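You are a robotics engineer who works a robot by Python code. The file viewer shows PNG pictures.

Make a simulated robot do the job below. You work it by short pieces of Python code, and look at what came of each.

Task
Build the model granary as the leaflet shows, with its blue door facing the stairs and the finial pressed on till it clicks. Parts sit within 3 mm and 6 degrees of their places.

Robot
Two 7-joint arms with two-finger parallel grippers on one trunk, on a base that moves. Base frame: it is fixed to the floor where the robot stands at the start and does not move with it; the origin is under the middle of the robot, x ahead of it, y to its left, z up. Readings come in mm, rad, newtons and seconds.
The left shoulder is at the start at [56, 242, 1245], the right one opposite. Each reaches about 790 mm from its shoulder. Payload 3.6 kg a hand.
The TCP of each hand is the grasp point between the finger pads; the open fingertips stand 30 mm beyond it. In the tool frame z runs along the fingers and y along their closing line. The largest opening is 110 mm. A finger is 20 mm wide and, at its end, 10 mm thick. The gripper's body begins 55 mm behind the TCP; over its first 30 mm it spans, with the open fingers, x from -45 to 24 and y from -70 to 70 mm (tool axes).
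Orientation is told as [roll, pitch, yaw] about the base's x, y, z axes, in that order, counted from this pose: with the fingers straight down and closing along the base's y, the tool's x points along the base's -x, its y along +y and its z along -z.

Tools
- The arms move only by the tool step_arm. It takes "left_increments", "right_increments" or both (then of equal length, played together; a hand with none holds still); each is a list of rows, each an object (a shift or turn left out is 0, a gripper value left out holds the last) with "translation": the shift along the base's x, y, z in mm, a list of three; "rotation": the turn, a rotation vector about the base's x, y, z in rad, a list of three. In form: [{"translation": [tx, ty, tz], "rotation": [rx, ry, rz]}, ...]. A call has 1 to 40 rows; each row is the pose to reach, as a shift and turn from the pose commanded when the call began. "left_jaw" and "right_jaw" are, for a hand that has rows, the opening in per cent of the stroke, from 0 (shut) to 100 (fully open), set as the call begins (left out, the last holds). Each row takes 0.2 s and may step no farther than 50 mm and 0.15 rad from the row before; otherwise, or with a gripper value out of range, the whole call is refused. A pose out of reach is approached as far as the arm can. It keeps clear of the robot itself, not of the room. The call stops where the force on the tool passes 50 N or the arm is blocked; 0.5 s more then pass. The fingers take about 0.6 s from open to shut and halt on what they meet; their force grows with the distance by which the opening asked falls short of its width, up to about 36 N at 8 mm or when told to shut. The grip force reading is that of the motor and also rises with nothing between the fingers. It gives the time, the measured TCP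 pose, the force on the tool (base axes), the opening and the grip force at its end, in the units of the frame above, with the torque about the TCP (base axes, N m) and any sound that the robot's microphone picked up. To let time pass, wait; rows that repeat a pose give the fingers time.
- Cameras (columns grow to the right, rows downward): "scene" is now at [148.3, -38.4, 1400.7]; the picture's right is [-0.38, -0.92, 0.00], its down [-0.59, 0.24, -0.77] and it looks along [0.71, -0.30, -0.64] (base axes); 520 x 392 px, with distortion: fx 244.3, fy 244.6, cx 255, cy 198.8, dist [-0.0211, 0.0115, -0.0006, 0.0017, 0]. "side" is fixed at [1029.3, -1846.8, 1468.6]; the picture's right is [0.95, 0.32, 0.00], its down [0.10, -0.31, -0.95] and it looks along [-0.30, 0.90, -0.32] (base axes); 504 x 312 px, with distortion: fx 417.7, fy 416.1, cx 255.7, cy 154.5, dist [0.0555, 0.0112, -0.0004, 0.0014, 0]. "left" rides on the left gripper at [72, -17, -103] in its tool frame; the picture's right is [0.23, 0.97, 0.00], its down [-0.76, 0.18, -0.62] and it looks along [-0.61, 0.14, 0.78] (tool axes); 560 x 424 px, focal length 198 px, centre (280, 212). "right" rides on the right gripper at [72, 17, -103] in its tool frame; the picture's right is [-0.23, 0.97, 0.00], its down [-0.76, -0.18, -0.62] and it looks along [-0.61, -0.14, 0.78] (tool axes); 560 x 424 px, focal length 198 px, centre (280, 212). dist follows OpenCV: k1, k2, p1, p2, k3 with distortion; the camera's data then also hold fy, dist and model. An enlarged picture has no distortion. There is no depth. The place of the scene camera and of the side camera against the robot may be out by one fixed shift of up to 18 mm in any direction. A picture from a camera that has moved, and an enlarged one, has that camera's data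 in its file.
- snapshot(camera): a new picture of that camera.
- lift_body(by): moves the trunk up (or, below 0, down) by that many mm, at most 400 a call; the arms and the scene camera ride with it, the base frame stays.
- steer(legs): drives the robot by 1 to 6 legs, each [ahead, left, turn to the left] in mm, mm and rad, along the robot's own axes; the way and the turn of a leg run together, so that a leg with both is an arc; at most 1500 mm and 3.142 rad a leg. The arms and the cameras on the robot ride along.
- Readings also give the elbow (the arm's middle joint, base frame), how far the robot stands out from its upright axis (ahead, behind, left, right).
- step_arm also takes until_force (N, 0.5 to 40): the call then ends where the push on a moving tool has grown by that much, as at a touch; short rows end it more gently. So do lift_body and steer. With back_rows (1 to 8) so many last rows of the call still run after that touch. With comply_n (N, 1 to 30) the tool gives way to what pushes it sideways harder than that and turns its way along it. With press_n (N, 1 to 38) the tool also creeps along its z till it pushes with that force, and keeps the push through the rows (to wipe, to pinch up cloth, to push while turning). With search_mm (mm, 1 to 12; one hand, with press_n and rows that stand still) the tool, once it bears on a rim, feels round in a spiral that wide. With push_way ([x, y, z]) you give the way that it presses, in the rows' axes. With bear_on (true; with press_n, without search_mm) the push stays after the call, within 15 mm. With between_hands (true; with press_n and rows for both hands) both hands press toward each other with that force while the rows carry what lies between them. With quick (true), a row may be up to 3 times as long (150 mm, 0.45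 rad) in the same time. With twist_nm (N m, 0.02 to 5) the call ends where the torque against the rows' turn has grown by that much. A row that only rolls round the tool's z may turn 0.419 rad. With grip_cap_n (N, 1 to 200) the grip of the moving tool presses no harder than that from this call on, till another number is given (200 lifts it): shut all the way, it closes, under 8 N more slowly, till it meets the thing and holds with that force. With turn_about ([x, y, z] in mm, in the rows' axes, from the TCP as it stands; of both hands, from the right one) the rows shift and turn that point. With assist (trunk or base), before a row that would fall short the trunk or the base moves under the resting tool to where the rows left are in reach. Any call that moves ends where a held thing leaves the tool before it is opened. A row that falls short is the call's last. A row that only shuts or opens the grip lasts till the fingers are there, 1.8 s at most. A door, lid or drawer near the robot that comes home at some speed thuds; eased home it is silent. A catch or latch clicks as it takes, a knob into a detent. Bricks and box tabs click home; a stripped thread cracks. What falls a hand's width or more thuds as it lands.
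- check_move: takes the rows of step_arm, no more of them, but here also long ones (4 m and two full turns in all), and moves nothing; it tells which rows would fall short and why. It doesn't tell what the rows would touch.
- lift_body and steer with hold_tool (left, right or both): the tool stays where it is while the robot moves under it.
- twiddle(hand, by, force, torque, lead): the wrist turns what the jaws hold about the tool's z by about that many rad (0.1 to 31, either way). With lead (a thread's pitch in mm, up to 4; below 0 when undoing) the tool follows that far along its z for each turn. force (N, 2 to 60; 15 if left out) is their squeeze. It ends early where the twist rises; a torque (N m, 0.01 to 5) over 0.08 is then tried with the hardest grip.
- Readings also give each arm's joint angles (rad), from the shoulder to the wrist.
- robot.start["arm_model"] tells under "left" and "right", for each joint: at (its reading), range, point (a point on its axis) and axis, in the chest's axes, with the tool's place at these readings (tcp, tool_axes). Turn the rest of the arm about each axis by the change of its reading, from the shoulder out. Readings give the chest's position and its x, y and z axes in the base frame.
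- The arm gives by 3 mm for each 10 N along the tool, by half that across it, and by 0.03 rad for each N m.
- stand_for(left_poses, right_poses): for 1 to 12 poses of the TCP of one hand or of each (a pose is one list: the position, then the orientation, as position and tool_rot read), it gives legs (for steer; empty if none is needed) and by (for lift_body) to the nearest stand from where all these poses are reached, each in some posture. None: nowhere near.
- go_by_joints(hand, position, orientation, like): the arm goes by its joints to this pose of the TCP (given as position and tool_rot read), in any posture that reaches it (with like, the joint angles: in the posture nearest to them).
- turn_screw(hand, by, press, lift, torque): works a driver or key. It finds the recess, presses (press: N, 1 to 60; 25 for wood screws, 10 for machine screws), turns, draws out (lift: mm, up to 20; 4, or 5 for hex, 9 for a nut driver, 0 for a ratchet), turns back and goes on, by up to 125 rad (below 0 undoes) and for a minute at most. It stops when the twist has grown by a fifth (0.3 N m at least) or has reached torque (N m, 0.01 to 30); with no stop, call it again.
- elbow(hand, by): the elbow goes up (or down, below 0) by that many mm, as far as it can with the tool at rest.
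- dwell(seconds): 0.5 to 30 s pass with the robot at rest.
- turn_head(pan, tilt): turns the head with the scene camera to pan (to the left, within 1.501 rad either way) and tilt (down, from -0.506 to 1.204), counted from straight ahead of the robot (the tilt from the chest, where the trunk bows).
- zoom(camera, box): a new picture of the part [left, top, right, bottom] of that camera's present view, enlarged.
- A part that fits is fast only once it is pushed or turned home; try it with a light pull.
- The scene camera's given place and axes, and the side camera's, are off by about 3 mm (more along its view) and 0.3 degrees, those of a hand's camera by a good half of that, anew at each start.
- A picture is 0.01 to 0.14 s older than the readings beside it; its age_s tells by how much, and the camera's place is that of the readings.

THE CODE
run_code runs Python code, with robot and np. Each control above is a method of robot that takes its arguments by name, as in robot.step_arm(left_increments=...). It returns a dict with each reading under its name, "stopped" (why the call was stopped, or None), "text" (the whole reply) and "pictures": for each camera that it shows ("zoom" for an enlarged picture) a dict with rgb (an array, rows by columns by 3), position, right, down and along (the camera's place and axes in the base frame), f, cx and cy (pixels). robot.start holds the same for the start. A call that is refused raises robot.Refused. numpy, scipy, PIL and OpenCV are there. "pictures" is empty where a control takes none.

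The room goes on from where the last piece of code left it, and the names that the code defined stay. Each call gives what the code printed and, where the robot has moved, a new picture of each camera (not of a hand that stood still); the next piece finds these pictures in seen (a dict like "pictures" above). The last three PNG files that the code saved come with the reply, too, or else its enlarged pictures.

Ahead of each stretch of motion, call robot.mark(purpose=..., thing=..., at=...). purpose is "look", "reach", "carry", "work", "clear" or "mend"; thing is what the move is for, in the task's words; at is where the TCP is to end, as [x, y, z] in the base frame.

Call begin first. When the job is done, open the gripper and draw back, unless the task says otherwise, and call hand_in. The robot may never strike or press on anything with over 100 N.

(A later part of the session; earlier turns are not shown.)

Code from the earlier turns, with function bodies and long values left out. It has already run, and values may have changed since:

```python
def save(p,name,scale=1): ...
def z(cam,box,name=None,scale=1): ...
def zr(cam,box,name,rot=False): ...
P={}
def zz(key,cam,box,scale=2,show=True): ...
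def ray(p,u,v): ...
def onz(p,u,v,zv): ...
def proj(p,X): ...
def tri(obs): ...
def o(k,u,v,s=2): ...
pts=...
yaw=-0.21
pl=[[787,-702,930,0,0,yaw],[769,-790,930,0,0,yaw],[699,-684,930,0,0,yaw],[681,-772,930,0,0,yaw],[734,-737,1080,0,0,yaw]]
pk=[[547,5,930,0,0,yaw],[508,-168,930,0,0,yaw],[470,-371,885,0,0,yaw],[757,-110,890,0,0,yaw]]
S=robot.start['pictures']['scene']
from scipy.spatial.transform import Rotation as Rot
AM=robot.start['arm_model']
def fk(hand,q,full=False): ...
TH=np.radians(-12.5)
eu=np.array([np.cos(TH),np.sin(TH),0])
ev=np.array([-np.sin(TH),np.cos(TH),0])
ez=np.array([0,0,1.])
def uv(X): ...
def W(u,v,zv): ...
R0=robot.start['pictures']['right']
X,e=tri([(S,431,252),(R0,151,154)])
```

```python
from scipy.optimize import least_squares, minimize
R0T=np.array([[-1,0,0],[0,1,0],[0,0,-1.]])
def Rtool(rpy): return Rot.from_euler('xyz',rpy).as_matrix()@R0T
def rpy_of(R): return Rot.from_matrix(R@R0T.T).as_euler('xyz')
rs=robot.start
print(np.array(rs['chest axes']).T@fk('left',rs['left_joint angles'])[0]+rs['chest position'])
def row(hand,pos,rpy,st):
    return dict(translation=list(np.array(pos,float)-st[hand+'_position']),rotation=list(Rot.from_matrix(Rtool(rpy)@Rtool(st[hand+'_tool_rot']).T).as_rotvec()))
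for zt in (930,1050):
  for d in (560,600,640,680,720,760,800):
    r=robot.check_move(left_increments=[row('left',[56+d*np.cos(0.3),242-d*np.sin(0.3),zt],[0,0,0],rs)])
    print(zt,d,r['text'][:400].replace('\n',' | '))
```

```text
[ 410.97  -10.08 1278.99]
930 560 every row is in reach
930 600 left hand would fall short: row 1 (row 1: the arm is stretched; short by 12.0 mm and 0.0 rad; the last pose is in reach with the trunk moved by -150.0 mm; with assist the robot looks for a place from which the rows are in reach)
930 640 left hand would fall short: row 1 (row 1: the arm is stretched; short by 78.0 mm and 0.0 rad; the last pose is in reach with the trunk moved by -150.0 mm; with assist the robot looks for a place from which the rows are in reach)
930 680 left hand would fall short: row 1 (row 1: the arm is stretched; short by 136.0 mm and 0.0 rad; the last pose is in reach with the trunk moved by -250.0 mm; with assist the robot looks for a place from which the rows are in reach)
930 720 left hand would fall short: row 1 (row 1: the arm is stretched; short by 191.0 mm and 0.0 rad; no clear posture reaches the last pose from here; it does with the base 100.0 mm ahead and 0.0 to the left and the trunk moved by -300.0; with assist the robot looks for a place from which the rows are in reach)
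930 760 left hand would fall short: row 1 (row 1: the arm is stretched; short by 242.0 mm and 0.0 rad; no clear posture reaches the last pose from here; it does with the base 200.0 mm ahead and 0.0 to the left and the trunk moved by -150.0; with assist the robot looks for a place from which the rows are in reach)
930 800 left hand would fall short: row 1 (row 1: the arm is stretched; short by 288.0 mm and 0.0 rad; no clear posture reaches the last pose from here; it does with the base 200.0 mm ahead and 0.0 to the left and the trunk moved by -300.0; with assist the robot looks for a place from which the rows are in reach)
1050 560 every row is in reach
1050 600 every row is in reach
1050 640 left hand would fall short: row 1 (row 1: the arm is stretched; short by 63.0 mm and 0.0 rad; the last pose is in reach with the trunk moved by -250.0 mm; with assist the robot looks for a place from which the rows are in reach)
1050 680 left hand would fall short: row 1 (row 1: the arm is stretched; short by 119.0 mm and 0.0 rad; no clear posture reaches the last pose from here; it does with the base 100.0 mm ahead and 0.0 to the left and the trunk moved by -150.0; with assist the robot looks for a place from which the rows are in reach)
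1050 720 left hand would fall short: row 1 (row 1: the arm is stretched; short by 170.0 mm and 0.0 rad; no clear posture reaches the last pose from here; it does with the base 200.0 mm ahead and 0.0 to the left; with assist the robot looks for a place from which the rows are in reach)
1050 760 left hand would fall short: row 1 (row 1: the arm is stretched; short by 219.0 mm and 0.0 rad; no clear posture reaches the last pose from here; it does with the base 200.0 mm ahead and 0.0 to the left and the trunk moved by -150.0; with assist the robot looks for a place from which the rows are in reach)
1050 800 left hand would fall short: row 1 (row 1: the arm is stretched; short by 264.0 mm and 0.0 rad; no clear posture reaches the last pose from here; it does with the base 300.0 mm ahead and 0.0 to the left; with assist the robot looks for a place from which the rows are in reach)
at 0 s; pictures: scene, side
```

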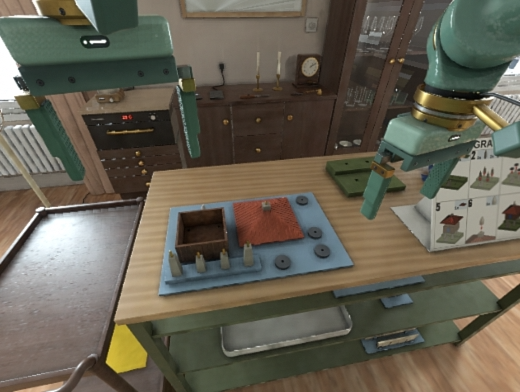

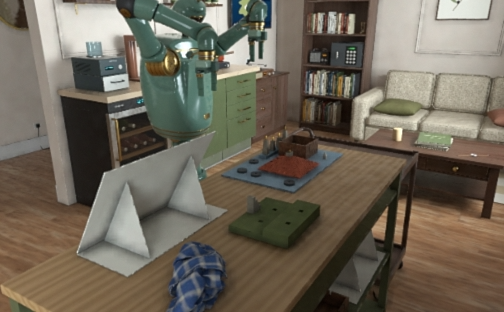

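```python
def chest_guess(lift):
    pit=0.1-lift*0.0009
    return np.array([364*np.sin(pit),0,1246.8+lift]),Rot.from_euler('y',pit).as_matrix()
def ik(hand,Xc,Rc,q0,w=0.0):
    lo,hi=np.array(AM[hand]['range']).T
    def f(q):
        X,T=fk(hand,q);return np.r_[X-Xc,200*Rot.from_matrix(T@Rc.T).as_rotvec(),w*(q-q0)]
    r=least_squares(f,np.clip(q0,lo+0.03,hi-0.03),bounds=(lo+0.02,hi-0.02),max_nfev=60)
    return r.x,np.linalg.norm(r.fun[:6])
q0=np.array(AM['left']['at'])
# max horizontal reach at relative heights
sh=np.array([19.5,241.9,0.2])
for dz in (-300,-250,-200,-150,-100,-50,0,50):
    d=np.array([np.cos(.3),np.sin(.3),0]);best=0;q=np.array([1.6,.4,-1.5,.5,2.6,-2,1.])
    for D in range(540,680,5):
        q,e=ik('left',sh+d*D+[0,0,dz],R0T,q)
        if e<0.5: best=D;qb=q.copy()
    near=None;q=np.array([1.6,1.0,-1.5,2,2.6,-2,1.]);d=np.array([np.cos(1.1),np.sin(1.1),0])
    for D in range(320,100,-10):
        q,e=ik('left',sh+d*D+[0,0,dz],Rtool([0,0,.5]),q)
        if e<0.5: near=D;qn=q.copy()
    print(dz,best,qb,near,qn)
for k,v in pts.items(): print(k,uv(tri(v)[0]))
```

```text
-300 590 [ 1.36  0.48 -1.48  0.38  2.01 -1.67  0.41] 230 [ 1.24  2.12 -1.88  2.47  1.54 -1.27  1.27]
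-250 600 [ 1.47  0.39 -1.57  0.19  2.14 -1.77  0.35] 240 [ 1.59  2.24 -1.85  2.49  1.87 -1.71  1.29]
-200 600 [ 1.55  0.48 -1.58  0.38  2.18 -1.88  0.5 ] 250 [ 1.66  2.25 -1.66  2.48  2.16 -1.96  1.37]
-150 600 [ 1.64  0.46 -1.6   0.33  2.25 -2.    0.54] 250 [ 1.74  2.23 -1.48  2.47  2.48 -2.24  1.55]
-100 595 [ 1.74  0.45 -1.65  0.31  2.35 -2.12  0.59] 230 [ 1.72  2.19 -1.24  2.49  2.84 -2.46  1.8 ]
-50 585 [ 1.83  0.45 -1.66  0.33  2.44 -2.26  0.69] 210 [ 1.17  2.39 -0.76  2.48  2.83 -2.01  1.4 ]
0 570 [ 1.93  0.45 -1.68  0.36  2.56 -2.41  0.81] 290 [ 0.79  2.49 -0.67  2.11  2.84 -1.85  0.97]
50 550 [ 2.02  0.46 -1.69  0.38  2.72 -2.6   0.98] None [ 0.79  2.49 -0.67  2.11  2.84 -1.85  0.97]
tipA [532.87 123.25 956.83]
tipB [533.05  64.64 939.28]
tipC [532.97   4.98 938.28]
tipD [532.27 -54.27 956.45]
fin [762.98  56.87 889.53]
rooftip [ 684.98 -131.69  938.68]
b_nl [573.02 122.86 922.33]
b_nr [569.77  -7.17 924.08]
b_fl [701.65 121.96 922.63]
b_fr [700.46  -7.12 922.89]
disc1 [ 523.98 -143.55  864.67]
disc2 [ 538.12 -260.71  864.96]
disc3 [ 605.94 -265.7   864.46]
disc4 [ 758.08 -275.78  862.96]
h_fl [ 920.47 -515.44  887.68]
h_fr [ 921.69 -605.11  887.29]
h_nl [ 830.25 -516.82  869.87]
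base_nl [ 759.71 -449.1   869.64]
base_nr [ 763.8  -678.37  869.13]
base_fl [ 954.37 -445.79  887.12]
base_ml [ 874.59 -446.42  887.39]
mat_nl [490.52 168.1  857.49]
mat_fl [805.96 168.   855.74]
at 0 s; pictures: none, as the robot has not moved
```

```python
def leg_to(st,xy,hd):
    x,y,h=st['robot x, y, heading'];th=hd-h
    d=Rot.from_euler('z',-h).as_matrix()[:2,:2]@(np.array(xy[:2])-[x,y])
    if abs(th)<1e-4: return [float(d[0]),float(d[1]),0.]
    M=np.array([[np.sin(th),-(1-np.cos(th))],[1-np.cos(th),np.sin(th)]])/th
    a=np.linalg.solve(M,d);return [float(a[0]),float(a[1]),float(th)]
# extra still pictures from the start, for later calibration
for k,cam,box in [('s0_m1','scene',[155,235,242,300]),('s0_m2','scene',[240,225,327,290]),('s0_m3','scene',[270,180,357,245]),('s0_m4','scene',[165,195,252,260]),
                  ('l0_m1','left',[190,105,284,176]),('l0_m2','left',[95,65,189,136]),('l0_m3','left',[85,115,179,186]),('l0_m4','left',[195,145,289,216]),('l0_b','left',[0,115,110,200]),
                  ('r0_m1','right',[255,150,349,221]),('r0_m2','right',[400,150,494,221]),
                  ('sd0_m1','side',[245,125,329,177]),('sd0_m2','side',[220,150,304,202]),('sd0_b','side',[232,190,316,242])]:
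    zz(k,cam,box,show=False)
tgt=W(170,-579,0);hd=TH-np.radians(30)
leg=leg_to(rs,tgt,hd);print(tgt,leg)
robot.mark(purpose='reach',thing='posts and base of the granary',at=[float(x) for x in W(522,-792,1278)])
st=robot.steer(legs=[leg]);print(st['text'])
```

```text
[  40.65 -602.07    0.  ] [263.1956318331402, -561.7491846157486, -0.73976493209759]
clock: 4.1
left_position: [342.9, -894.3, 1277.3]
left_tool_rot: [-0.001, 0.0, -0.722]
left_contact_force: [0.3, -0.3, -0.9]
left_moment: [0.01, 0.0, 0.0]
left_finger_gap: 109.8
left_finger_force: 0.1
left_joint angles: [2.276, 0.148, -1.63, 1.442, 2.861, -2.068, 2.007]
left_elbow: [446.8, -630.5, 1420.7]
right_position: [54.1, -1085.3, 1182.1]
right_tool_rot: [0.0, 0.0, -0.72]
right_contact_force: [-0.2, -0.1, 0.9]
right_moment: [-0.04, 0.0, -0.05]
right_finger_gap: 110.1
right_finger_force: 0.1
right_joint angles: [0.148, 2.405, 0.003, 2.255, 2.681, -1.332, 0.864]
right_elbow: [-202.6, -1004.5, 1476.8]
trunk travel left (down, up): [-360.0, 403.0]
robot x, y, heading: [41.7, -615.6, -0.72]
stands out: [469.0, 277.0, 319.0, 528.0]
chest position: [68.4, -640.4, 1246.8]
chest axes: [[0.747, -0.6574, -0.0993], [0.6607, 0.7507, -0.0001], [0.0746, -0.0655, 0.9951]]
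head pan, tilt: [-0.394, 0.688]
at 4 s; pictures: scene, right, left, side, 050_zoom.png, 051_zoom.png, 052_zoom.png
```

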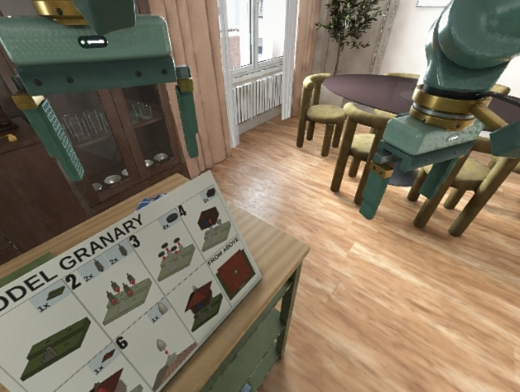

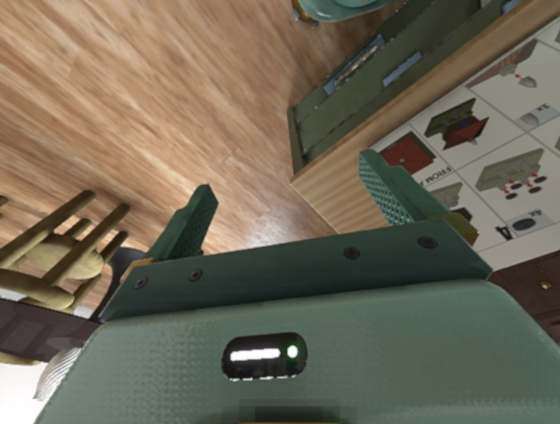

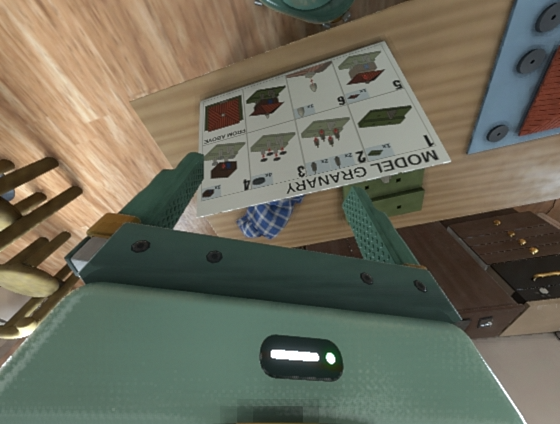

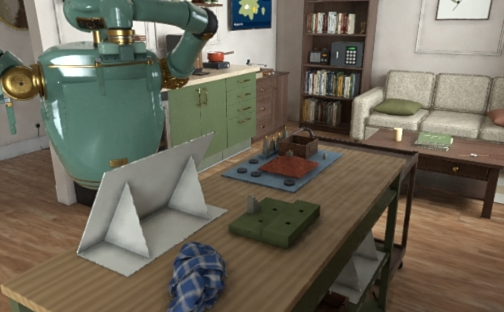

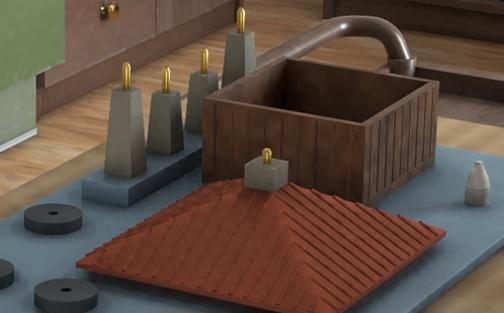

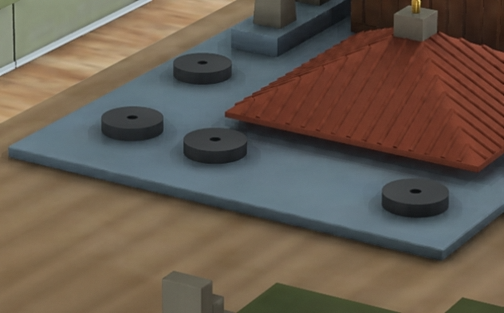

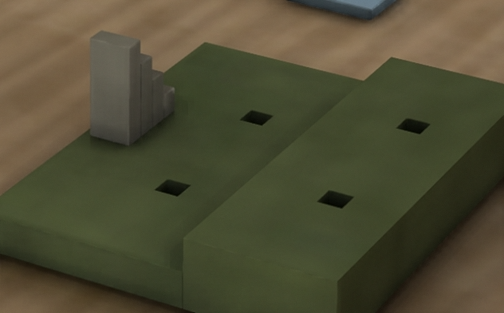

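```python
print(uv([*st['robot x, y, heading'][:2],0]))
zr('left',[195,125,310,211],'a.png',True)
zr('left',[195,75,305,150],'b.png',True)
zr('scene',[140,185,270,300],'c.png')
```

```text
[ 173.95 -591.98    0.  ]
at 4 s; pictures: a.png, b.png, c.png
```

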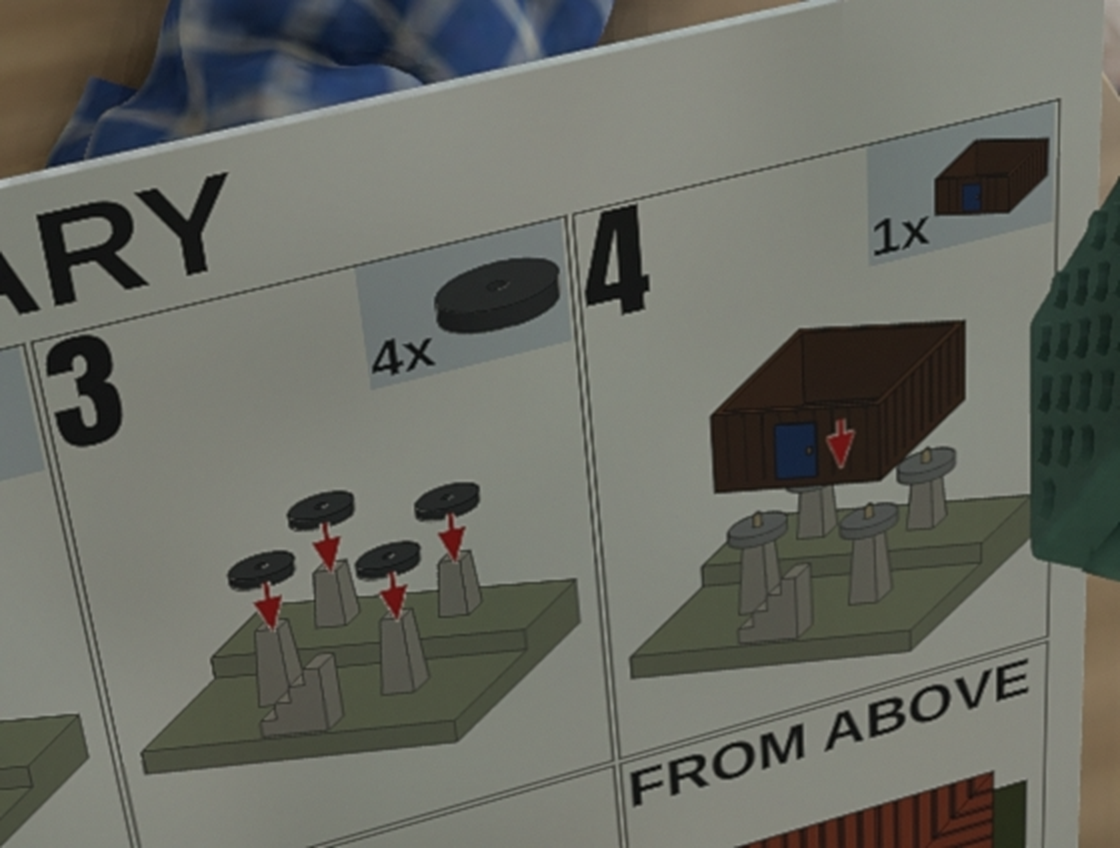

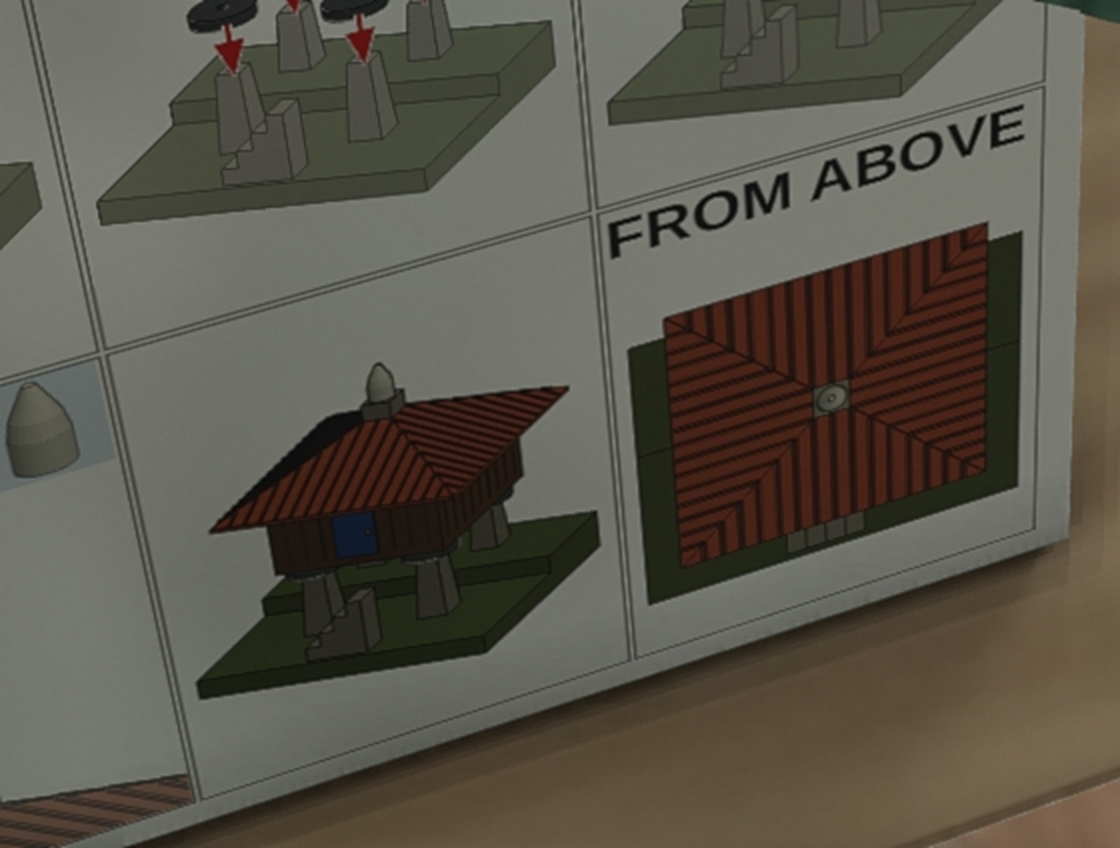

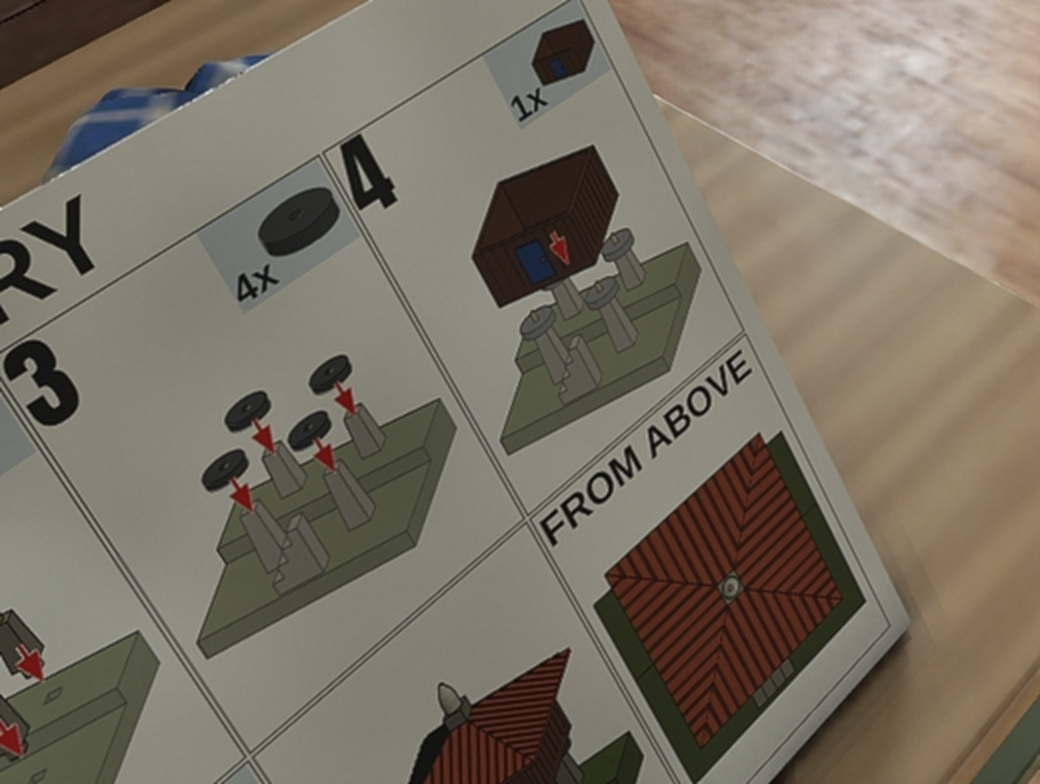

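```python
from scipy.interpolate import PchipInterpolator
from scipy.spatial.transform import Slerp
import io,os,glob
def cur(): return np.array(st['left_position'],float),Rtool(st['left_tool_rot'])
def RY(deg,tilt=None):
    R=Rtool([0,0,TH+np.radians(deg)])
    return R if tilt is None else Rot.from_rotvec(tilt).as_matrix()@R
def make_rows(wps,R1=None,step=42,astep=0.12,rspan=(0,1),p0=None,R0=None,end_step=None,start_step=None):
    c,Rc=cur()
    if p0 is not None: c=np.array(p0,float)
    if R0 is not None: Rc=R0
    Pn=np.array([c]+[np.array(w,float) for w in wps])
    s=np.r_[0,np.cumsum(np.maximum(np.linalg.norm(np.diff(Pn,axis=0),axis=1),1e-3))]
    f=PchipInterpolator(s,Pn,axis=0)
    ss=np.linspace(0,s[-1],1500);X=f(ss);L=np.r_[0,np.cumsum(np.linalg.norm(np.diff(X,axis=0),axis=1))]
    rv=np.zeros(3) if R1 is None else Rot.from_matrix(R1@Rc.T).as_rotvec()
    fr=np.clip((ss/s[-1]-rspan[0])/(rspan[1]-rspan[0]),0,1);fr=0.5*fr+0.5*fr*fr*(3-2*fr)
    e0=start_step or step*0.35;e1=end_step or step*0.25
    Lm=(L[1:]+L[:-1])/2
    vmax=np.minimum(step,np.minimum(np.sqrt(e0**2+2*step*0.3*Lm),np.sqrt(e1**2+2*step*0.25*(L[-1]-Lm))))
    cost=np.r_[0,np.cumsum(np.maximum(np.diff(L)/vmax,np.diff(fr)*np.linalg.norm(rv)/astep)+1e-9)]
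    n=max(1,int(np.ceil(cost[-1])))
    si=np.interp(np.arange(1,n+1)/n*cost[-1],cost,ss)
    return [dict(translation=[float(x) for x in f(a)-c],rotation=[float(x) for x in rv*np.interp(a,ss,fr)]) for a in si]
def brief(r):
    print('t',r['clock'],'stopped',r['stopped'],'| uv',uv(r['left_position']),'rot',np.degrees(np.array(r['left_tool_rot'])-[0,0,TH]),'F',uv(r['left_contact_force']),'M',uv(r['left_moment']),'gap',r['left_finger_gap'],r['left_finger_force'])
    print('   q',np.array(r['left_joint angles']),'elbow',uv(r['left_elbow']),'chest',uv(r['chest position']))
    known=('clock','left_','right_','trunk travel','robot x','stands out','chest ','head pan')
    ex=[l for l in r['text'].split('\n') if not l.startswith(known)]
    if ex: print('   ',' | '.join(ex))
def go(wps,R1=None,jaw=None,check=True,kw={},**k):
    global st
    rows=make_rows(wps,R1,**k)
    if check:
        c=robot.check_move(left_increments=rows)['text']
        if 'every row is in reach' not in c: print('NOT MOVED',c);raise RuntimeError('check')
    a=dict(left_increments=rows,**kw)
    if jaw is not None: a['left_jaw']=jaw
    st=robot.step_arm(**a);print(len(rows),'rows');brief(st);return st
def mark(p,t,X): robot.mark(purpose=p,thing=t,at=[float(x) for x in X])
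zz('l1_b','left',[350,155,444,226]);zz('l1_m','left',[465,0,560,160])
wps=[W(640,-600,1235),W(660,-350,1215),W(590,-100,1215),W(530,40,1215)]
rows=make_rows(wps,RY(0));print(len(rows),robot.check_move(left_increments=rows)['text'])
```

```text
24 left hand would fall short: row 12, 13, 14, 15, 16, 17, 18, 19, 20, 21, 22, 23, 24 (row 12: joint 1, 5 at its end (1 is at the shoulder); short by 8.0 mm and 0.0 rad; another posture of the arm reaches the last pose; with assist the robot looks for a place from which the rows are in reach)
at 4 s; pictures: scene, side, l1_b.png, l1_m.png
```

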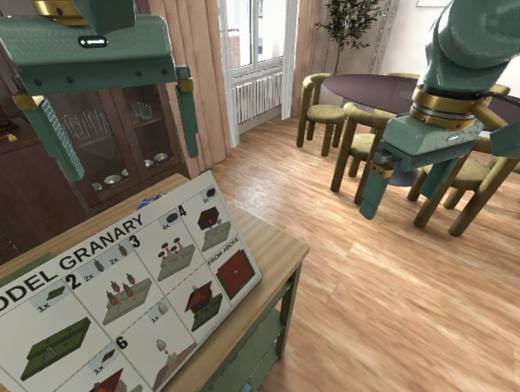

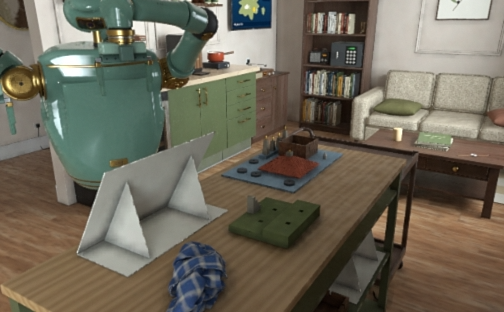

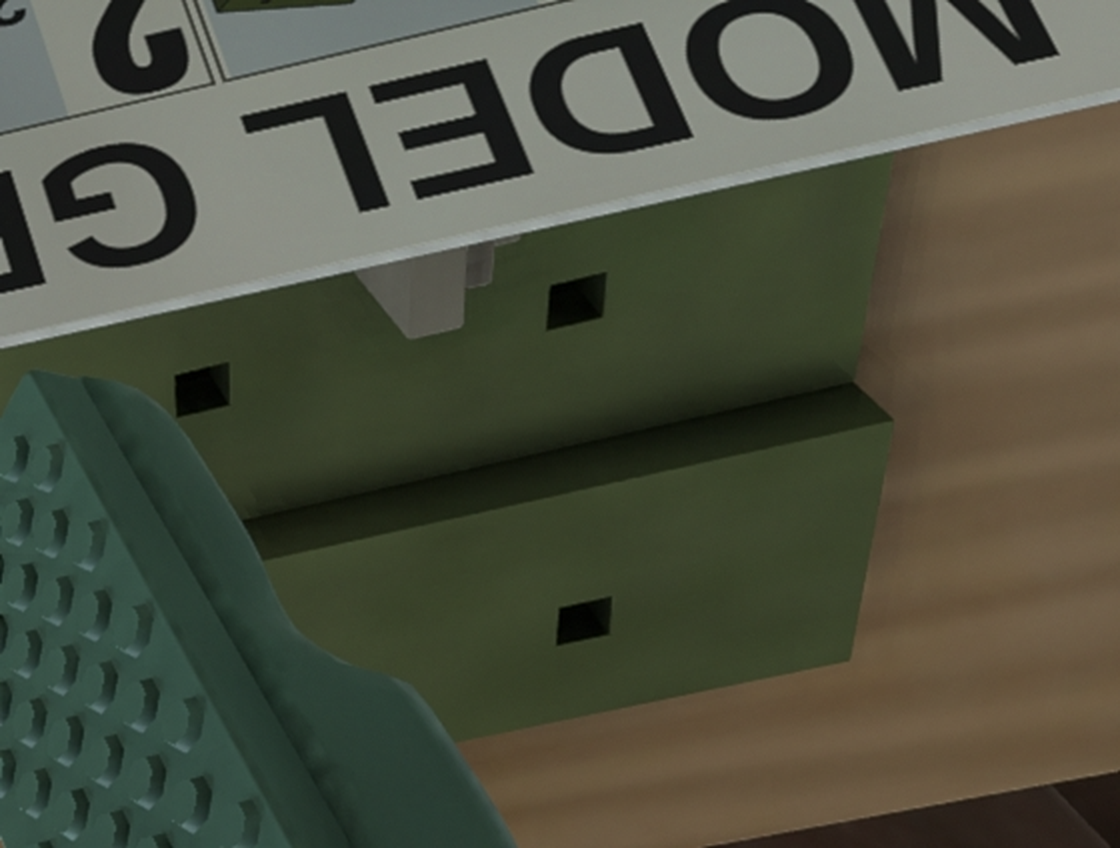

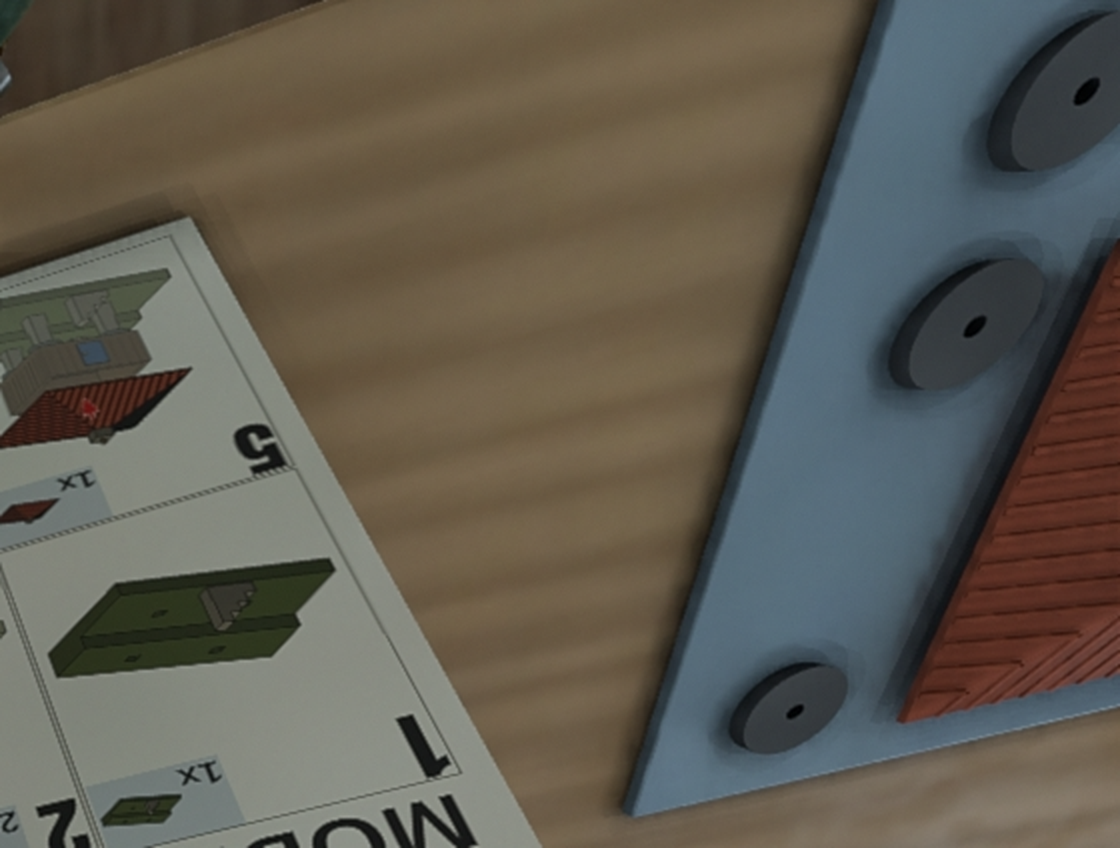

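```python
for wps in ([W(680,-620,1215),W(760,-400,1180)],
            [W(680,-620,1215),W(760,-400,1180),W(700,-160,1150),W(540,20,1150)],
            [W(680,-620,1215),W(760,-400,1150),W(700,-160,1080),W(540,20,1050)],
            [W(680,-620,1215),W(760,-400,1100),W(700,-160,1020),W(540,20,1000)],
            [W(680,-620,1215),W(720,-400,1100),W(620,-160,1020),W(533,100,1000)]):
    rows=make_rows(wps,RY(0));print(len(rows),robot.check_move(left_increments=rows)['text'])
```

```text
14 every row is in reach
26 every row is in reach
26 every row is in reach
27 every row is in reach
27 every row is in reach
at 4 s; pictures: scene, side
```

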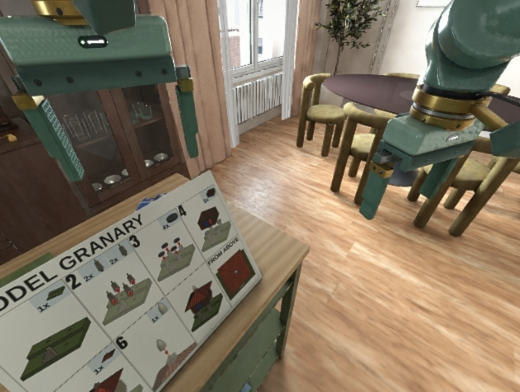

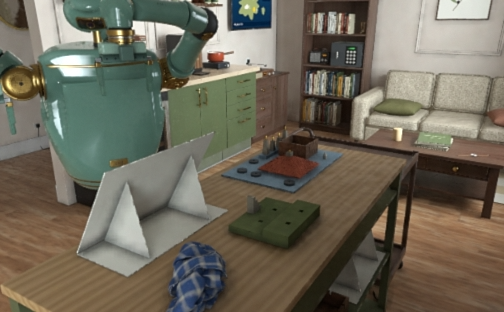

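```python
mark('reach','short post',W(770,-410,1180))
go([W(680,-620,1215),W(770,-410,1180)],RY(0))
P['l2']=st['pictures']['left']
print(proj(P['l2'],[W(830,-516,870),W(830,-606,870),W(921,-515,887),W(921,-605,887)]))
zz('l2_b','left',[130,150,290,270],show=False)
zz('l2_m','left',[300,20,560,260],show=False)
mark('reach','short post',W(770,-410,1030))
st=robot.lift_body(by=-150);print(st['text']);brief(st)
```

```text
14 rows
t 7.5 stopped None | uv [ 771.45 -408.72 1180.2 ] rot [0.   0.11 0.07] F [ 1.1  -0.78 -0.7 ] M [-0.03  0.    0.  ] gap 109.8 0.0
   q [ 2.19  1.26 -1.82  1.65  2.57 -2.27  1.72] elbow [ 573.27 -208.77 1300.7 ] chest [ 205.73 -610.13 1245.1 ]
    left joints allow a turn about the tool's z of: [5.061, -1.396]
Traceback (most recent call last):
  File "code15", line 4, in <module>
    P['l2']=st['pictures']['left']
            ~~~~~~~~~~~~~~^^^^^^^^
KeyError: 'left'
at 8 s; pictures: scene, left, side
```

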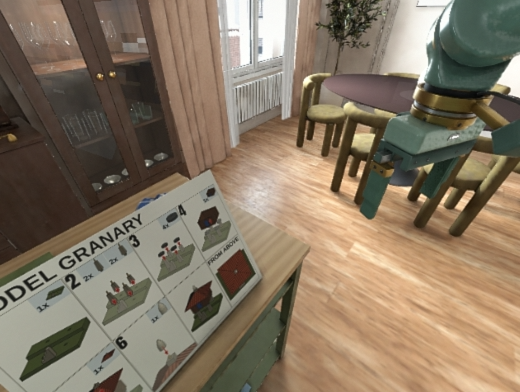

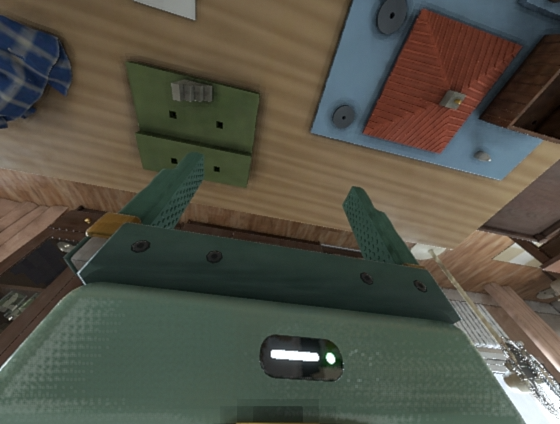

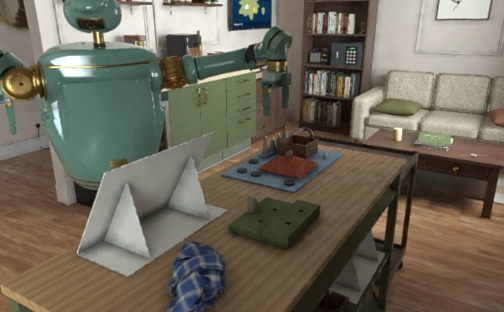

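```python
POSE={}
def lz(key,X,half=47,show=False,cam='left',scale=2):
    # zoom centred on the world point X
    p=robot.snapshot(camera=cam)['pictures'][cam]
    c=proj(p,X).mean(0);H,Wd=p['rgb'].shape[:2];hw=half;hh=half*H/Wd
    cx=np.clip(c[0],hw,Wd-hw);cy=np.clip(c[1],hh,H-hh)
    q=zz(key,cam,[float(cx-hw),float(cy-hh),float(cx+hw),float(cy+hh)],show=show,scale=scale)
    POSE[key]=cur();return q
lz('l2_b',W(875,-561,880),show=True)
lz('l2_d4',W(758,-276,864));lz('l2_d3',W(606,-266,864));lz('l2_r',W(685,-132,930));lz('l2_f',W(763,57,880))
mark('reach','short post',W(770,-410,1030))
st=robot.lift_body(by=-150);print(st['text']);brief(st)
```

```text
clock: 9.9
left_position: [662.2, -566.9, 1030.2]
left_tool_rot: [0.001, -0.003, -0.218]
left_contact_force: [0.1, -0.4, -0.1]
left_moment: [-0.02, 0.0, -0.01]
left_finger_gap: 109.8
left_finger_force: 0.1
left_joint angles: [2.138, 1.403, -1.522, 1.845, 2.686, -2.464, 1.932]
left_elbow: [536.6, -328.6, 1121.7]
right_position: [54.4, -1085.7, 1032.7]
right_tool_rot: [0.0, -0.001, -0.72]
right_contact_force: [-0.3, 0.3, 0.4]
right_moment: [0.01, 0.02, 0.04]
right_finger_gap: 110.1
right_finger_force: 0.0
right_joint angles: [0.511, 2.436, -0.141, 2.41, 2.702, -1.328, 0.845]
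right_elbow: [-203.8, -996.8, 1329.2]
trunk travel left (down, up): [-210.0, 553.0]
robot x, y, heading: [41.7, -615.5, -0.718]
stands out: [485.0, 277.0, 607.0, 523.0]
chest position: [104.4, -672.5, 1098.5]
chest axes: [[0.7291, -0.6416, -0.2383], [0.6606, 0.7507, 0.0], [0.1789, -0.1574, 0.9712]]
head pan, tilt: [-0.394, 0.688]
t 9.9 stopped None | uv [ 769.2  -410.14 1030.2 ] rot [ 0.06 -0.17  0.01] F [ 0.18 -0.37 -0.1 ] M [-0.02 -0.   -0.01] gap 109.8 0.1
   q [ 2.14  1.4  -1.52  1.84  2.69 -2.46  1.93] elbow [ 595.   -204.67 1121.7 ] chest [ 247.48 -633.96 1098.5 ]
at 10 s; pictures: scene, right, left, side, l2_b.png
```

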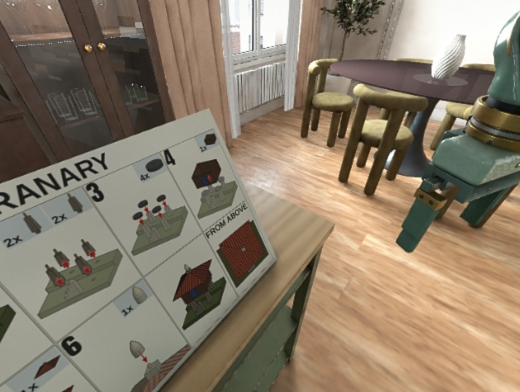

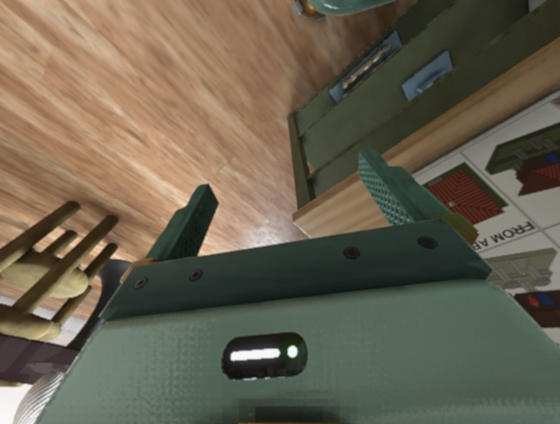

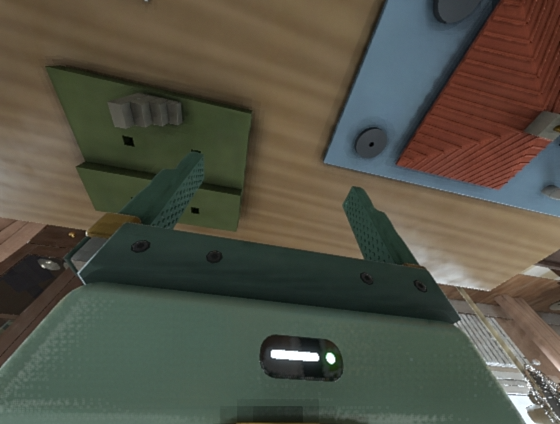

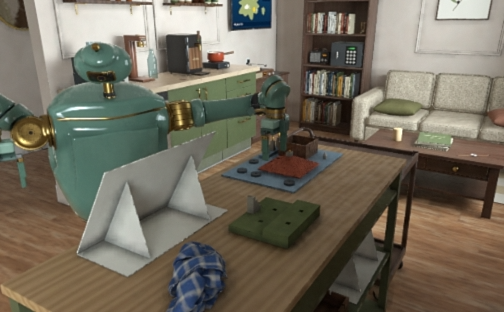

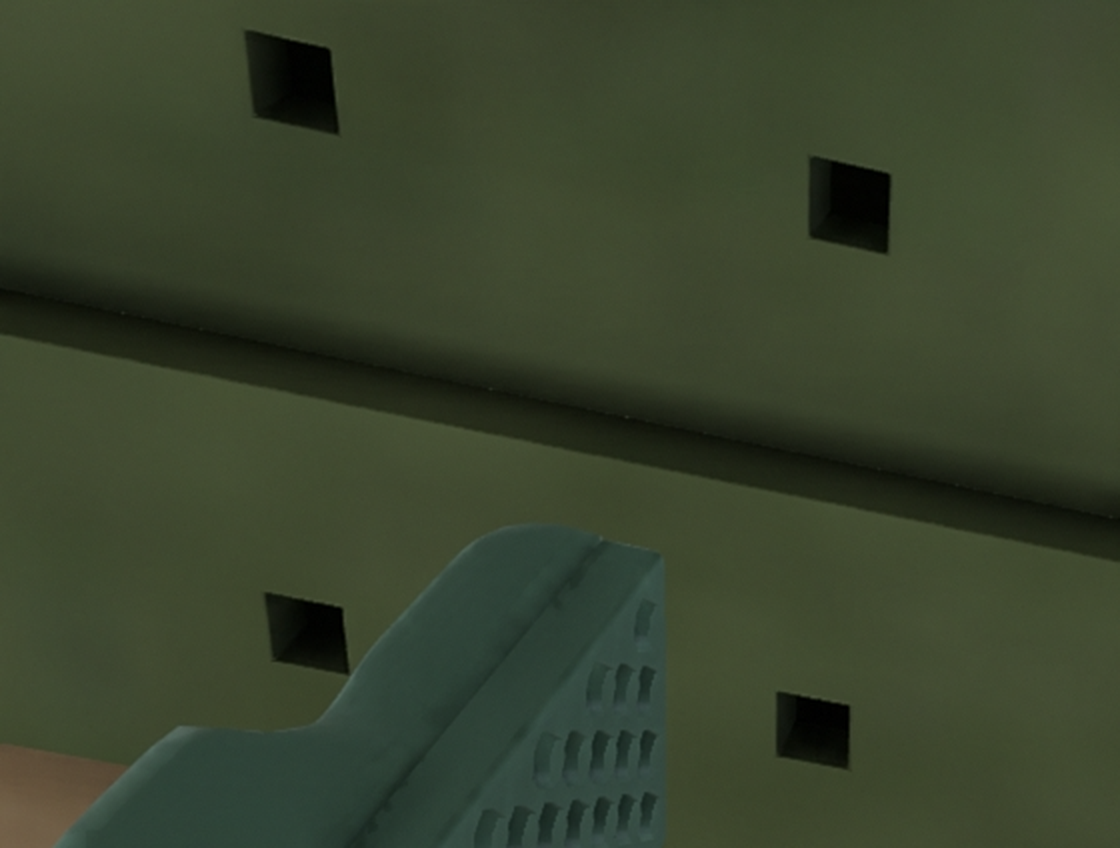

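```python
lz('l3_b',W(860,-561,880),half=75,show=True);lz('l3_d4',W(758,-276,864));lz('l3_fn',W(763,57,880))
for nm,wps in dict(A=[W(680,-150,1020),W(533,123,1010),W(533,123,940)],
                   B=[W(680,-150,1020),W(533,64,1010),W(533,64,925)],
                   FR=[W(850,-520,1020),W(921,-605,1000),W(921,-605,935)],
                   NR=[W(800,-520,1020),W(830,-606,1000),W(830,-606,935)],
                   fin=[W(763,-100,1020),W(763,57,1000),W(763,57,890)],
                   top=[W(800,-450,1100),W(875,-561,1130),W(875,-561,1090)],
                   d2=[W(650,-300,1000),W(538,-261,950),W(538,-261,888)],
                   d3=[W(650,-300,1000),W(606,-266,950),W(606,-266,888)]).items():
    rows=make_rows(wps,RY(0));print(nm,len(rows),robot.check_move(left_increments=rows)['text'])
```

```text
A 18 every row is in reach
B 17 every row is in reach
FR 10 every row is in reach
NR 9 every row is in reach
fin 16 left hand would fall short: row 12, 13, 14, 15, 16 (row 12: the arm is stretched; short by 31.0 mm and 0.0 rad; no clear posture reaches the last pose from here; it does with the base 71.0 mm ahead and 71.0 to the left; it does with the tool turned by [0.506, -0.105, 0.0] rad about the base axes; with assist the robot looks for a place from which the rows are in reach)
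top 9 every row is in reach
d2 11 left hand would fall short: row 9, 10, 11 (row 9: joint 4 at its end (1 is at the shoulder); short by 34.0 mm and 0.0 rad; the last pose is in reach with the trunk moved by 50.0 mm; with assist the robot looks for a place from which the rows are in reach)
d3 10 every row is in reach
at 10 s; pictures: scene, side, l3_b.png
```

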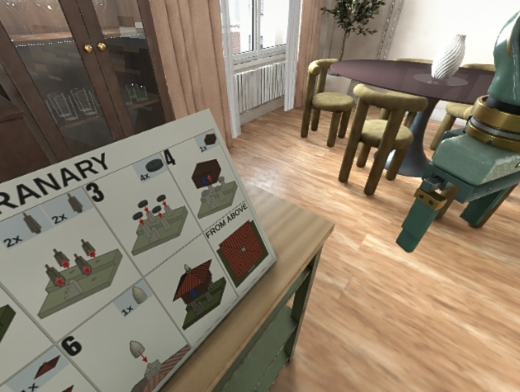

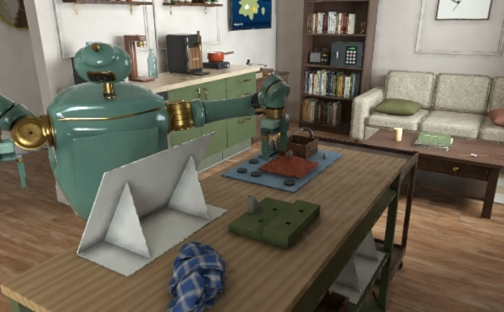

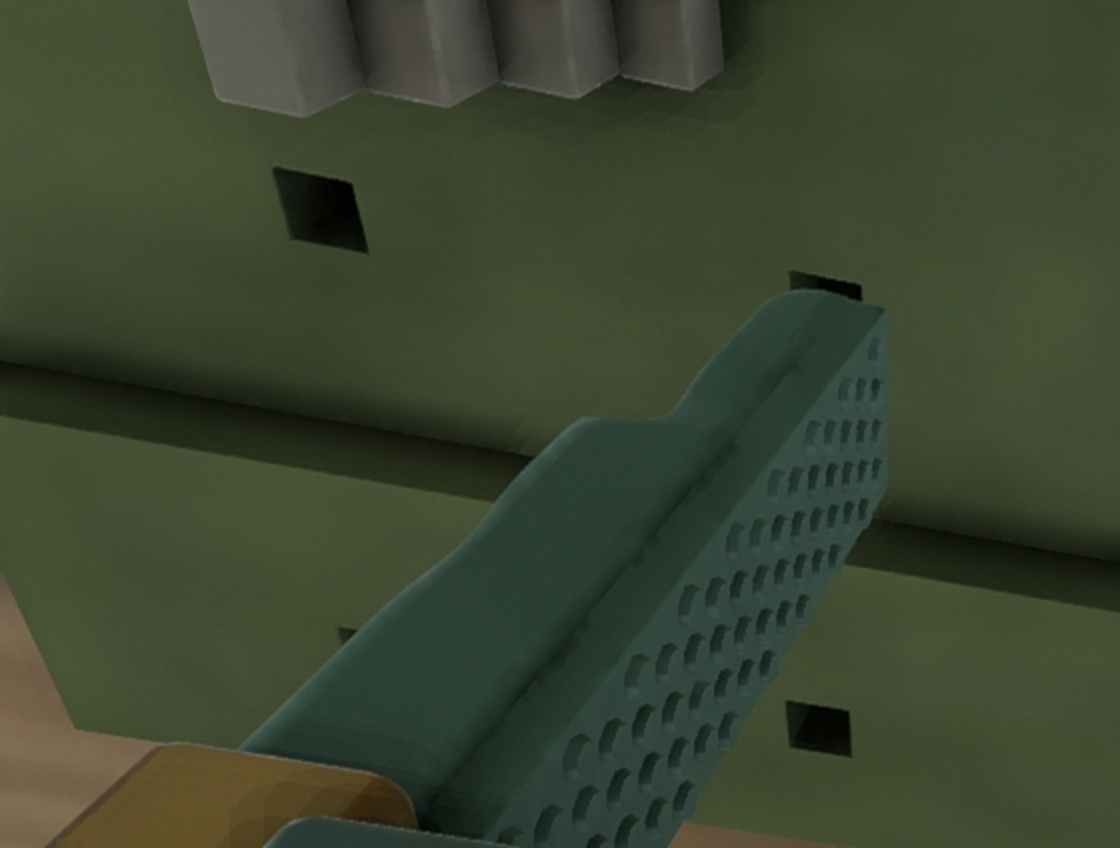

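```python
mark('reach','short post',W(533,5,1000))
go([W(680,-170,1025),W(560,-15,1015),W(533,5,1000)],RY(0),jaw=38)
lz('l4_C',W(533,5,905),show=True);lz('l4_B',W(533,64,905),show=True);lz('l4_D',W(533,-54,910),show=True);lz('l4_A',W(533,123,910));lz('l4_d1',W(524,-143,864));lz('l4_d2',W(538,-261,864));lz('l4_d3',W(606,-266,864))
```

```text
14 rows
t 13.2 stopped None | uv [ 533.01    5.19 1002.1 ] rot [ 0.06 -0.17  0.01] F [-0.97  0.2  -0.9 ] M [ 0.   -0.02 -0.01] gap 42.0 0.0
   q [ 1.82  2.45 -1.25  1.54  2.49 -2.44  0.53] elbow [ 295.08 -132.06 1097.6 ] chest [ 251.17 -635.81 1096.1 ]
    left joints allow a turn about the tool's z of: [3.84, -2.967]
at 13 s; pictures: scene, left, side, l4_C.png, l4_B.png, l4_D.png
```

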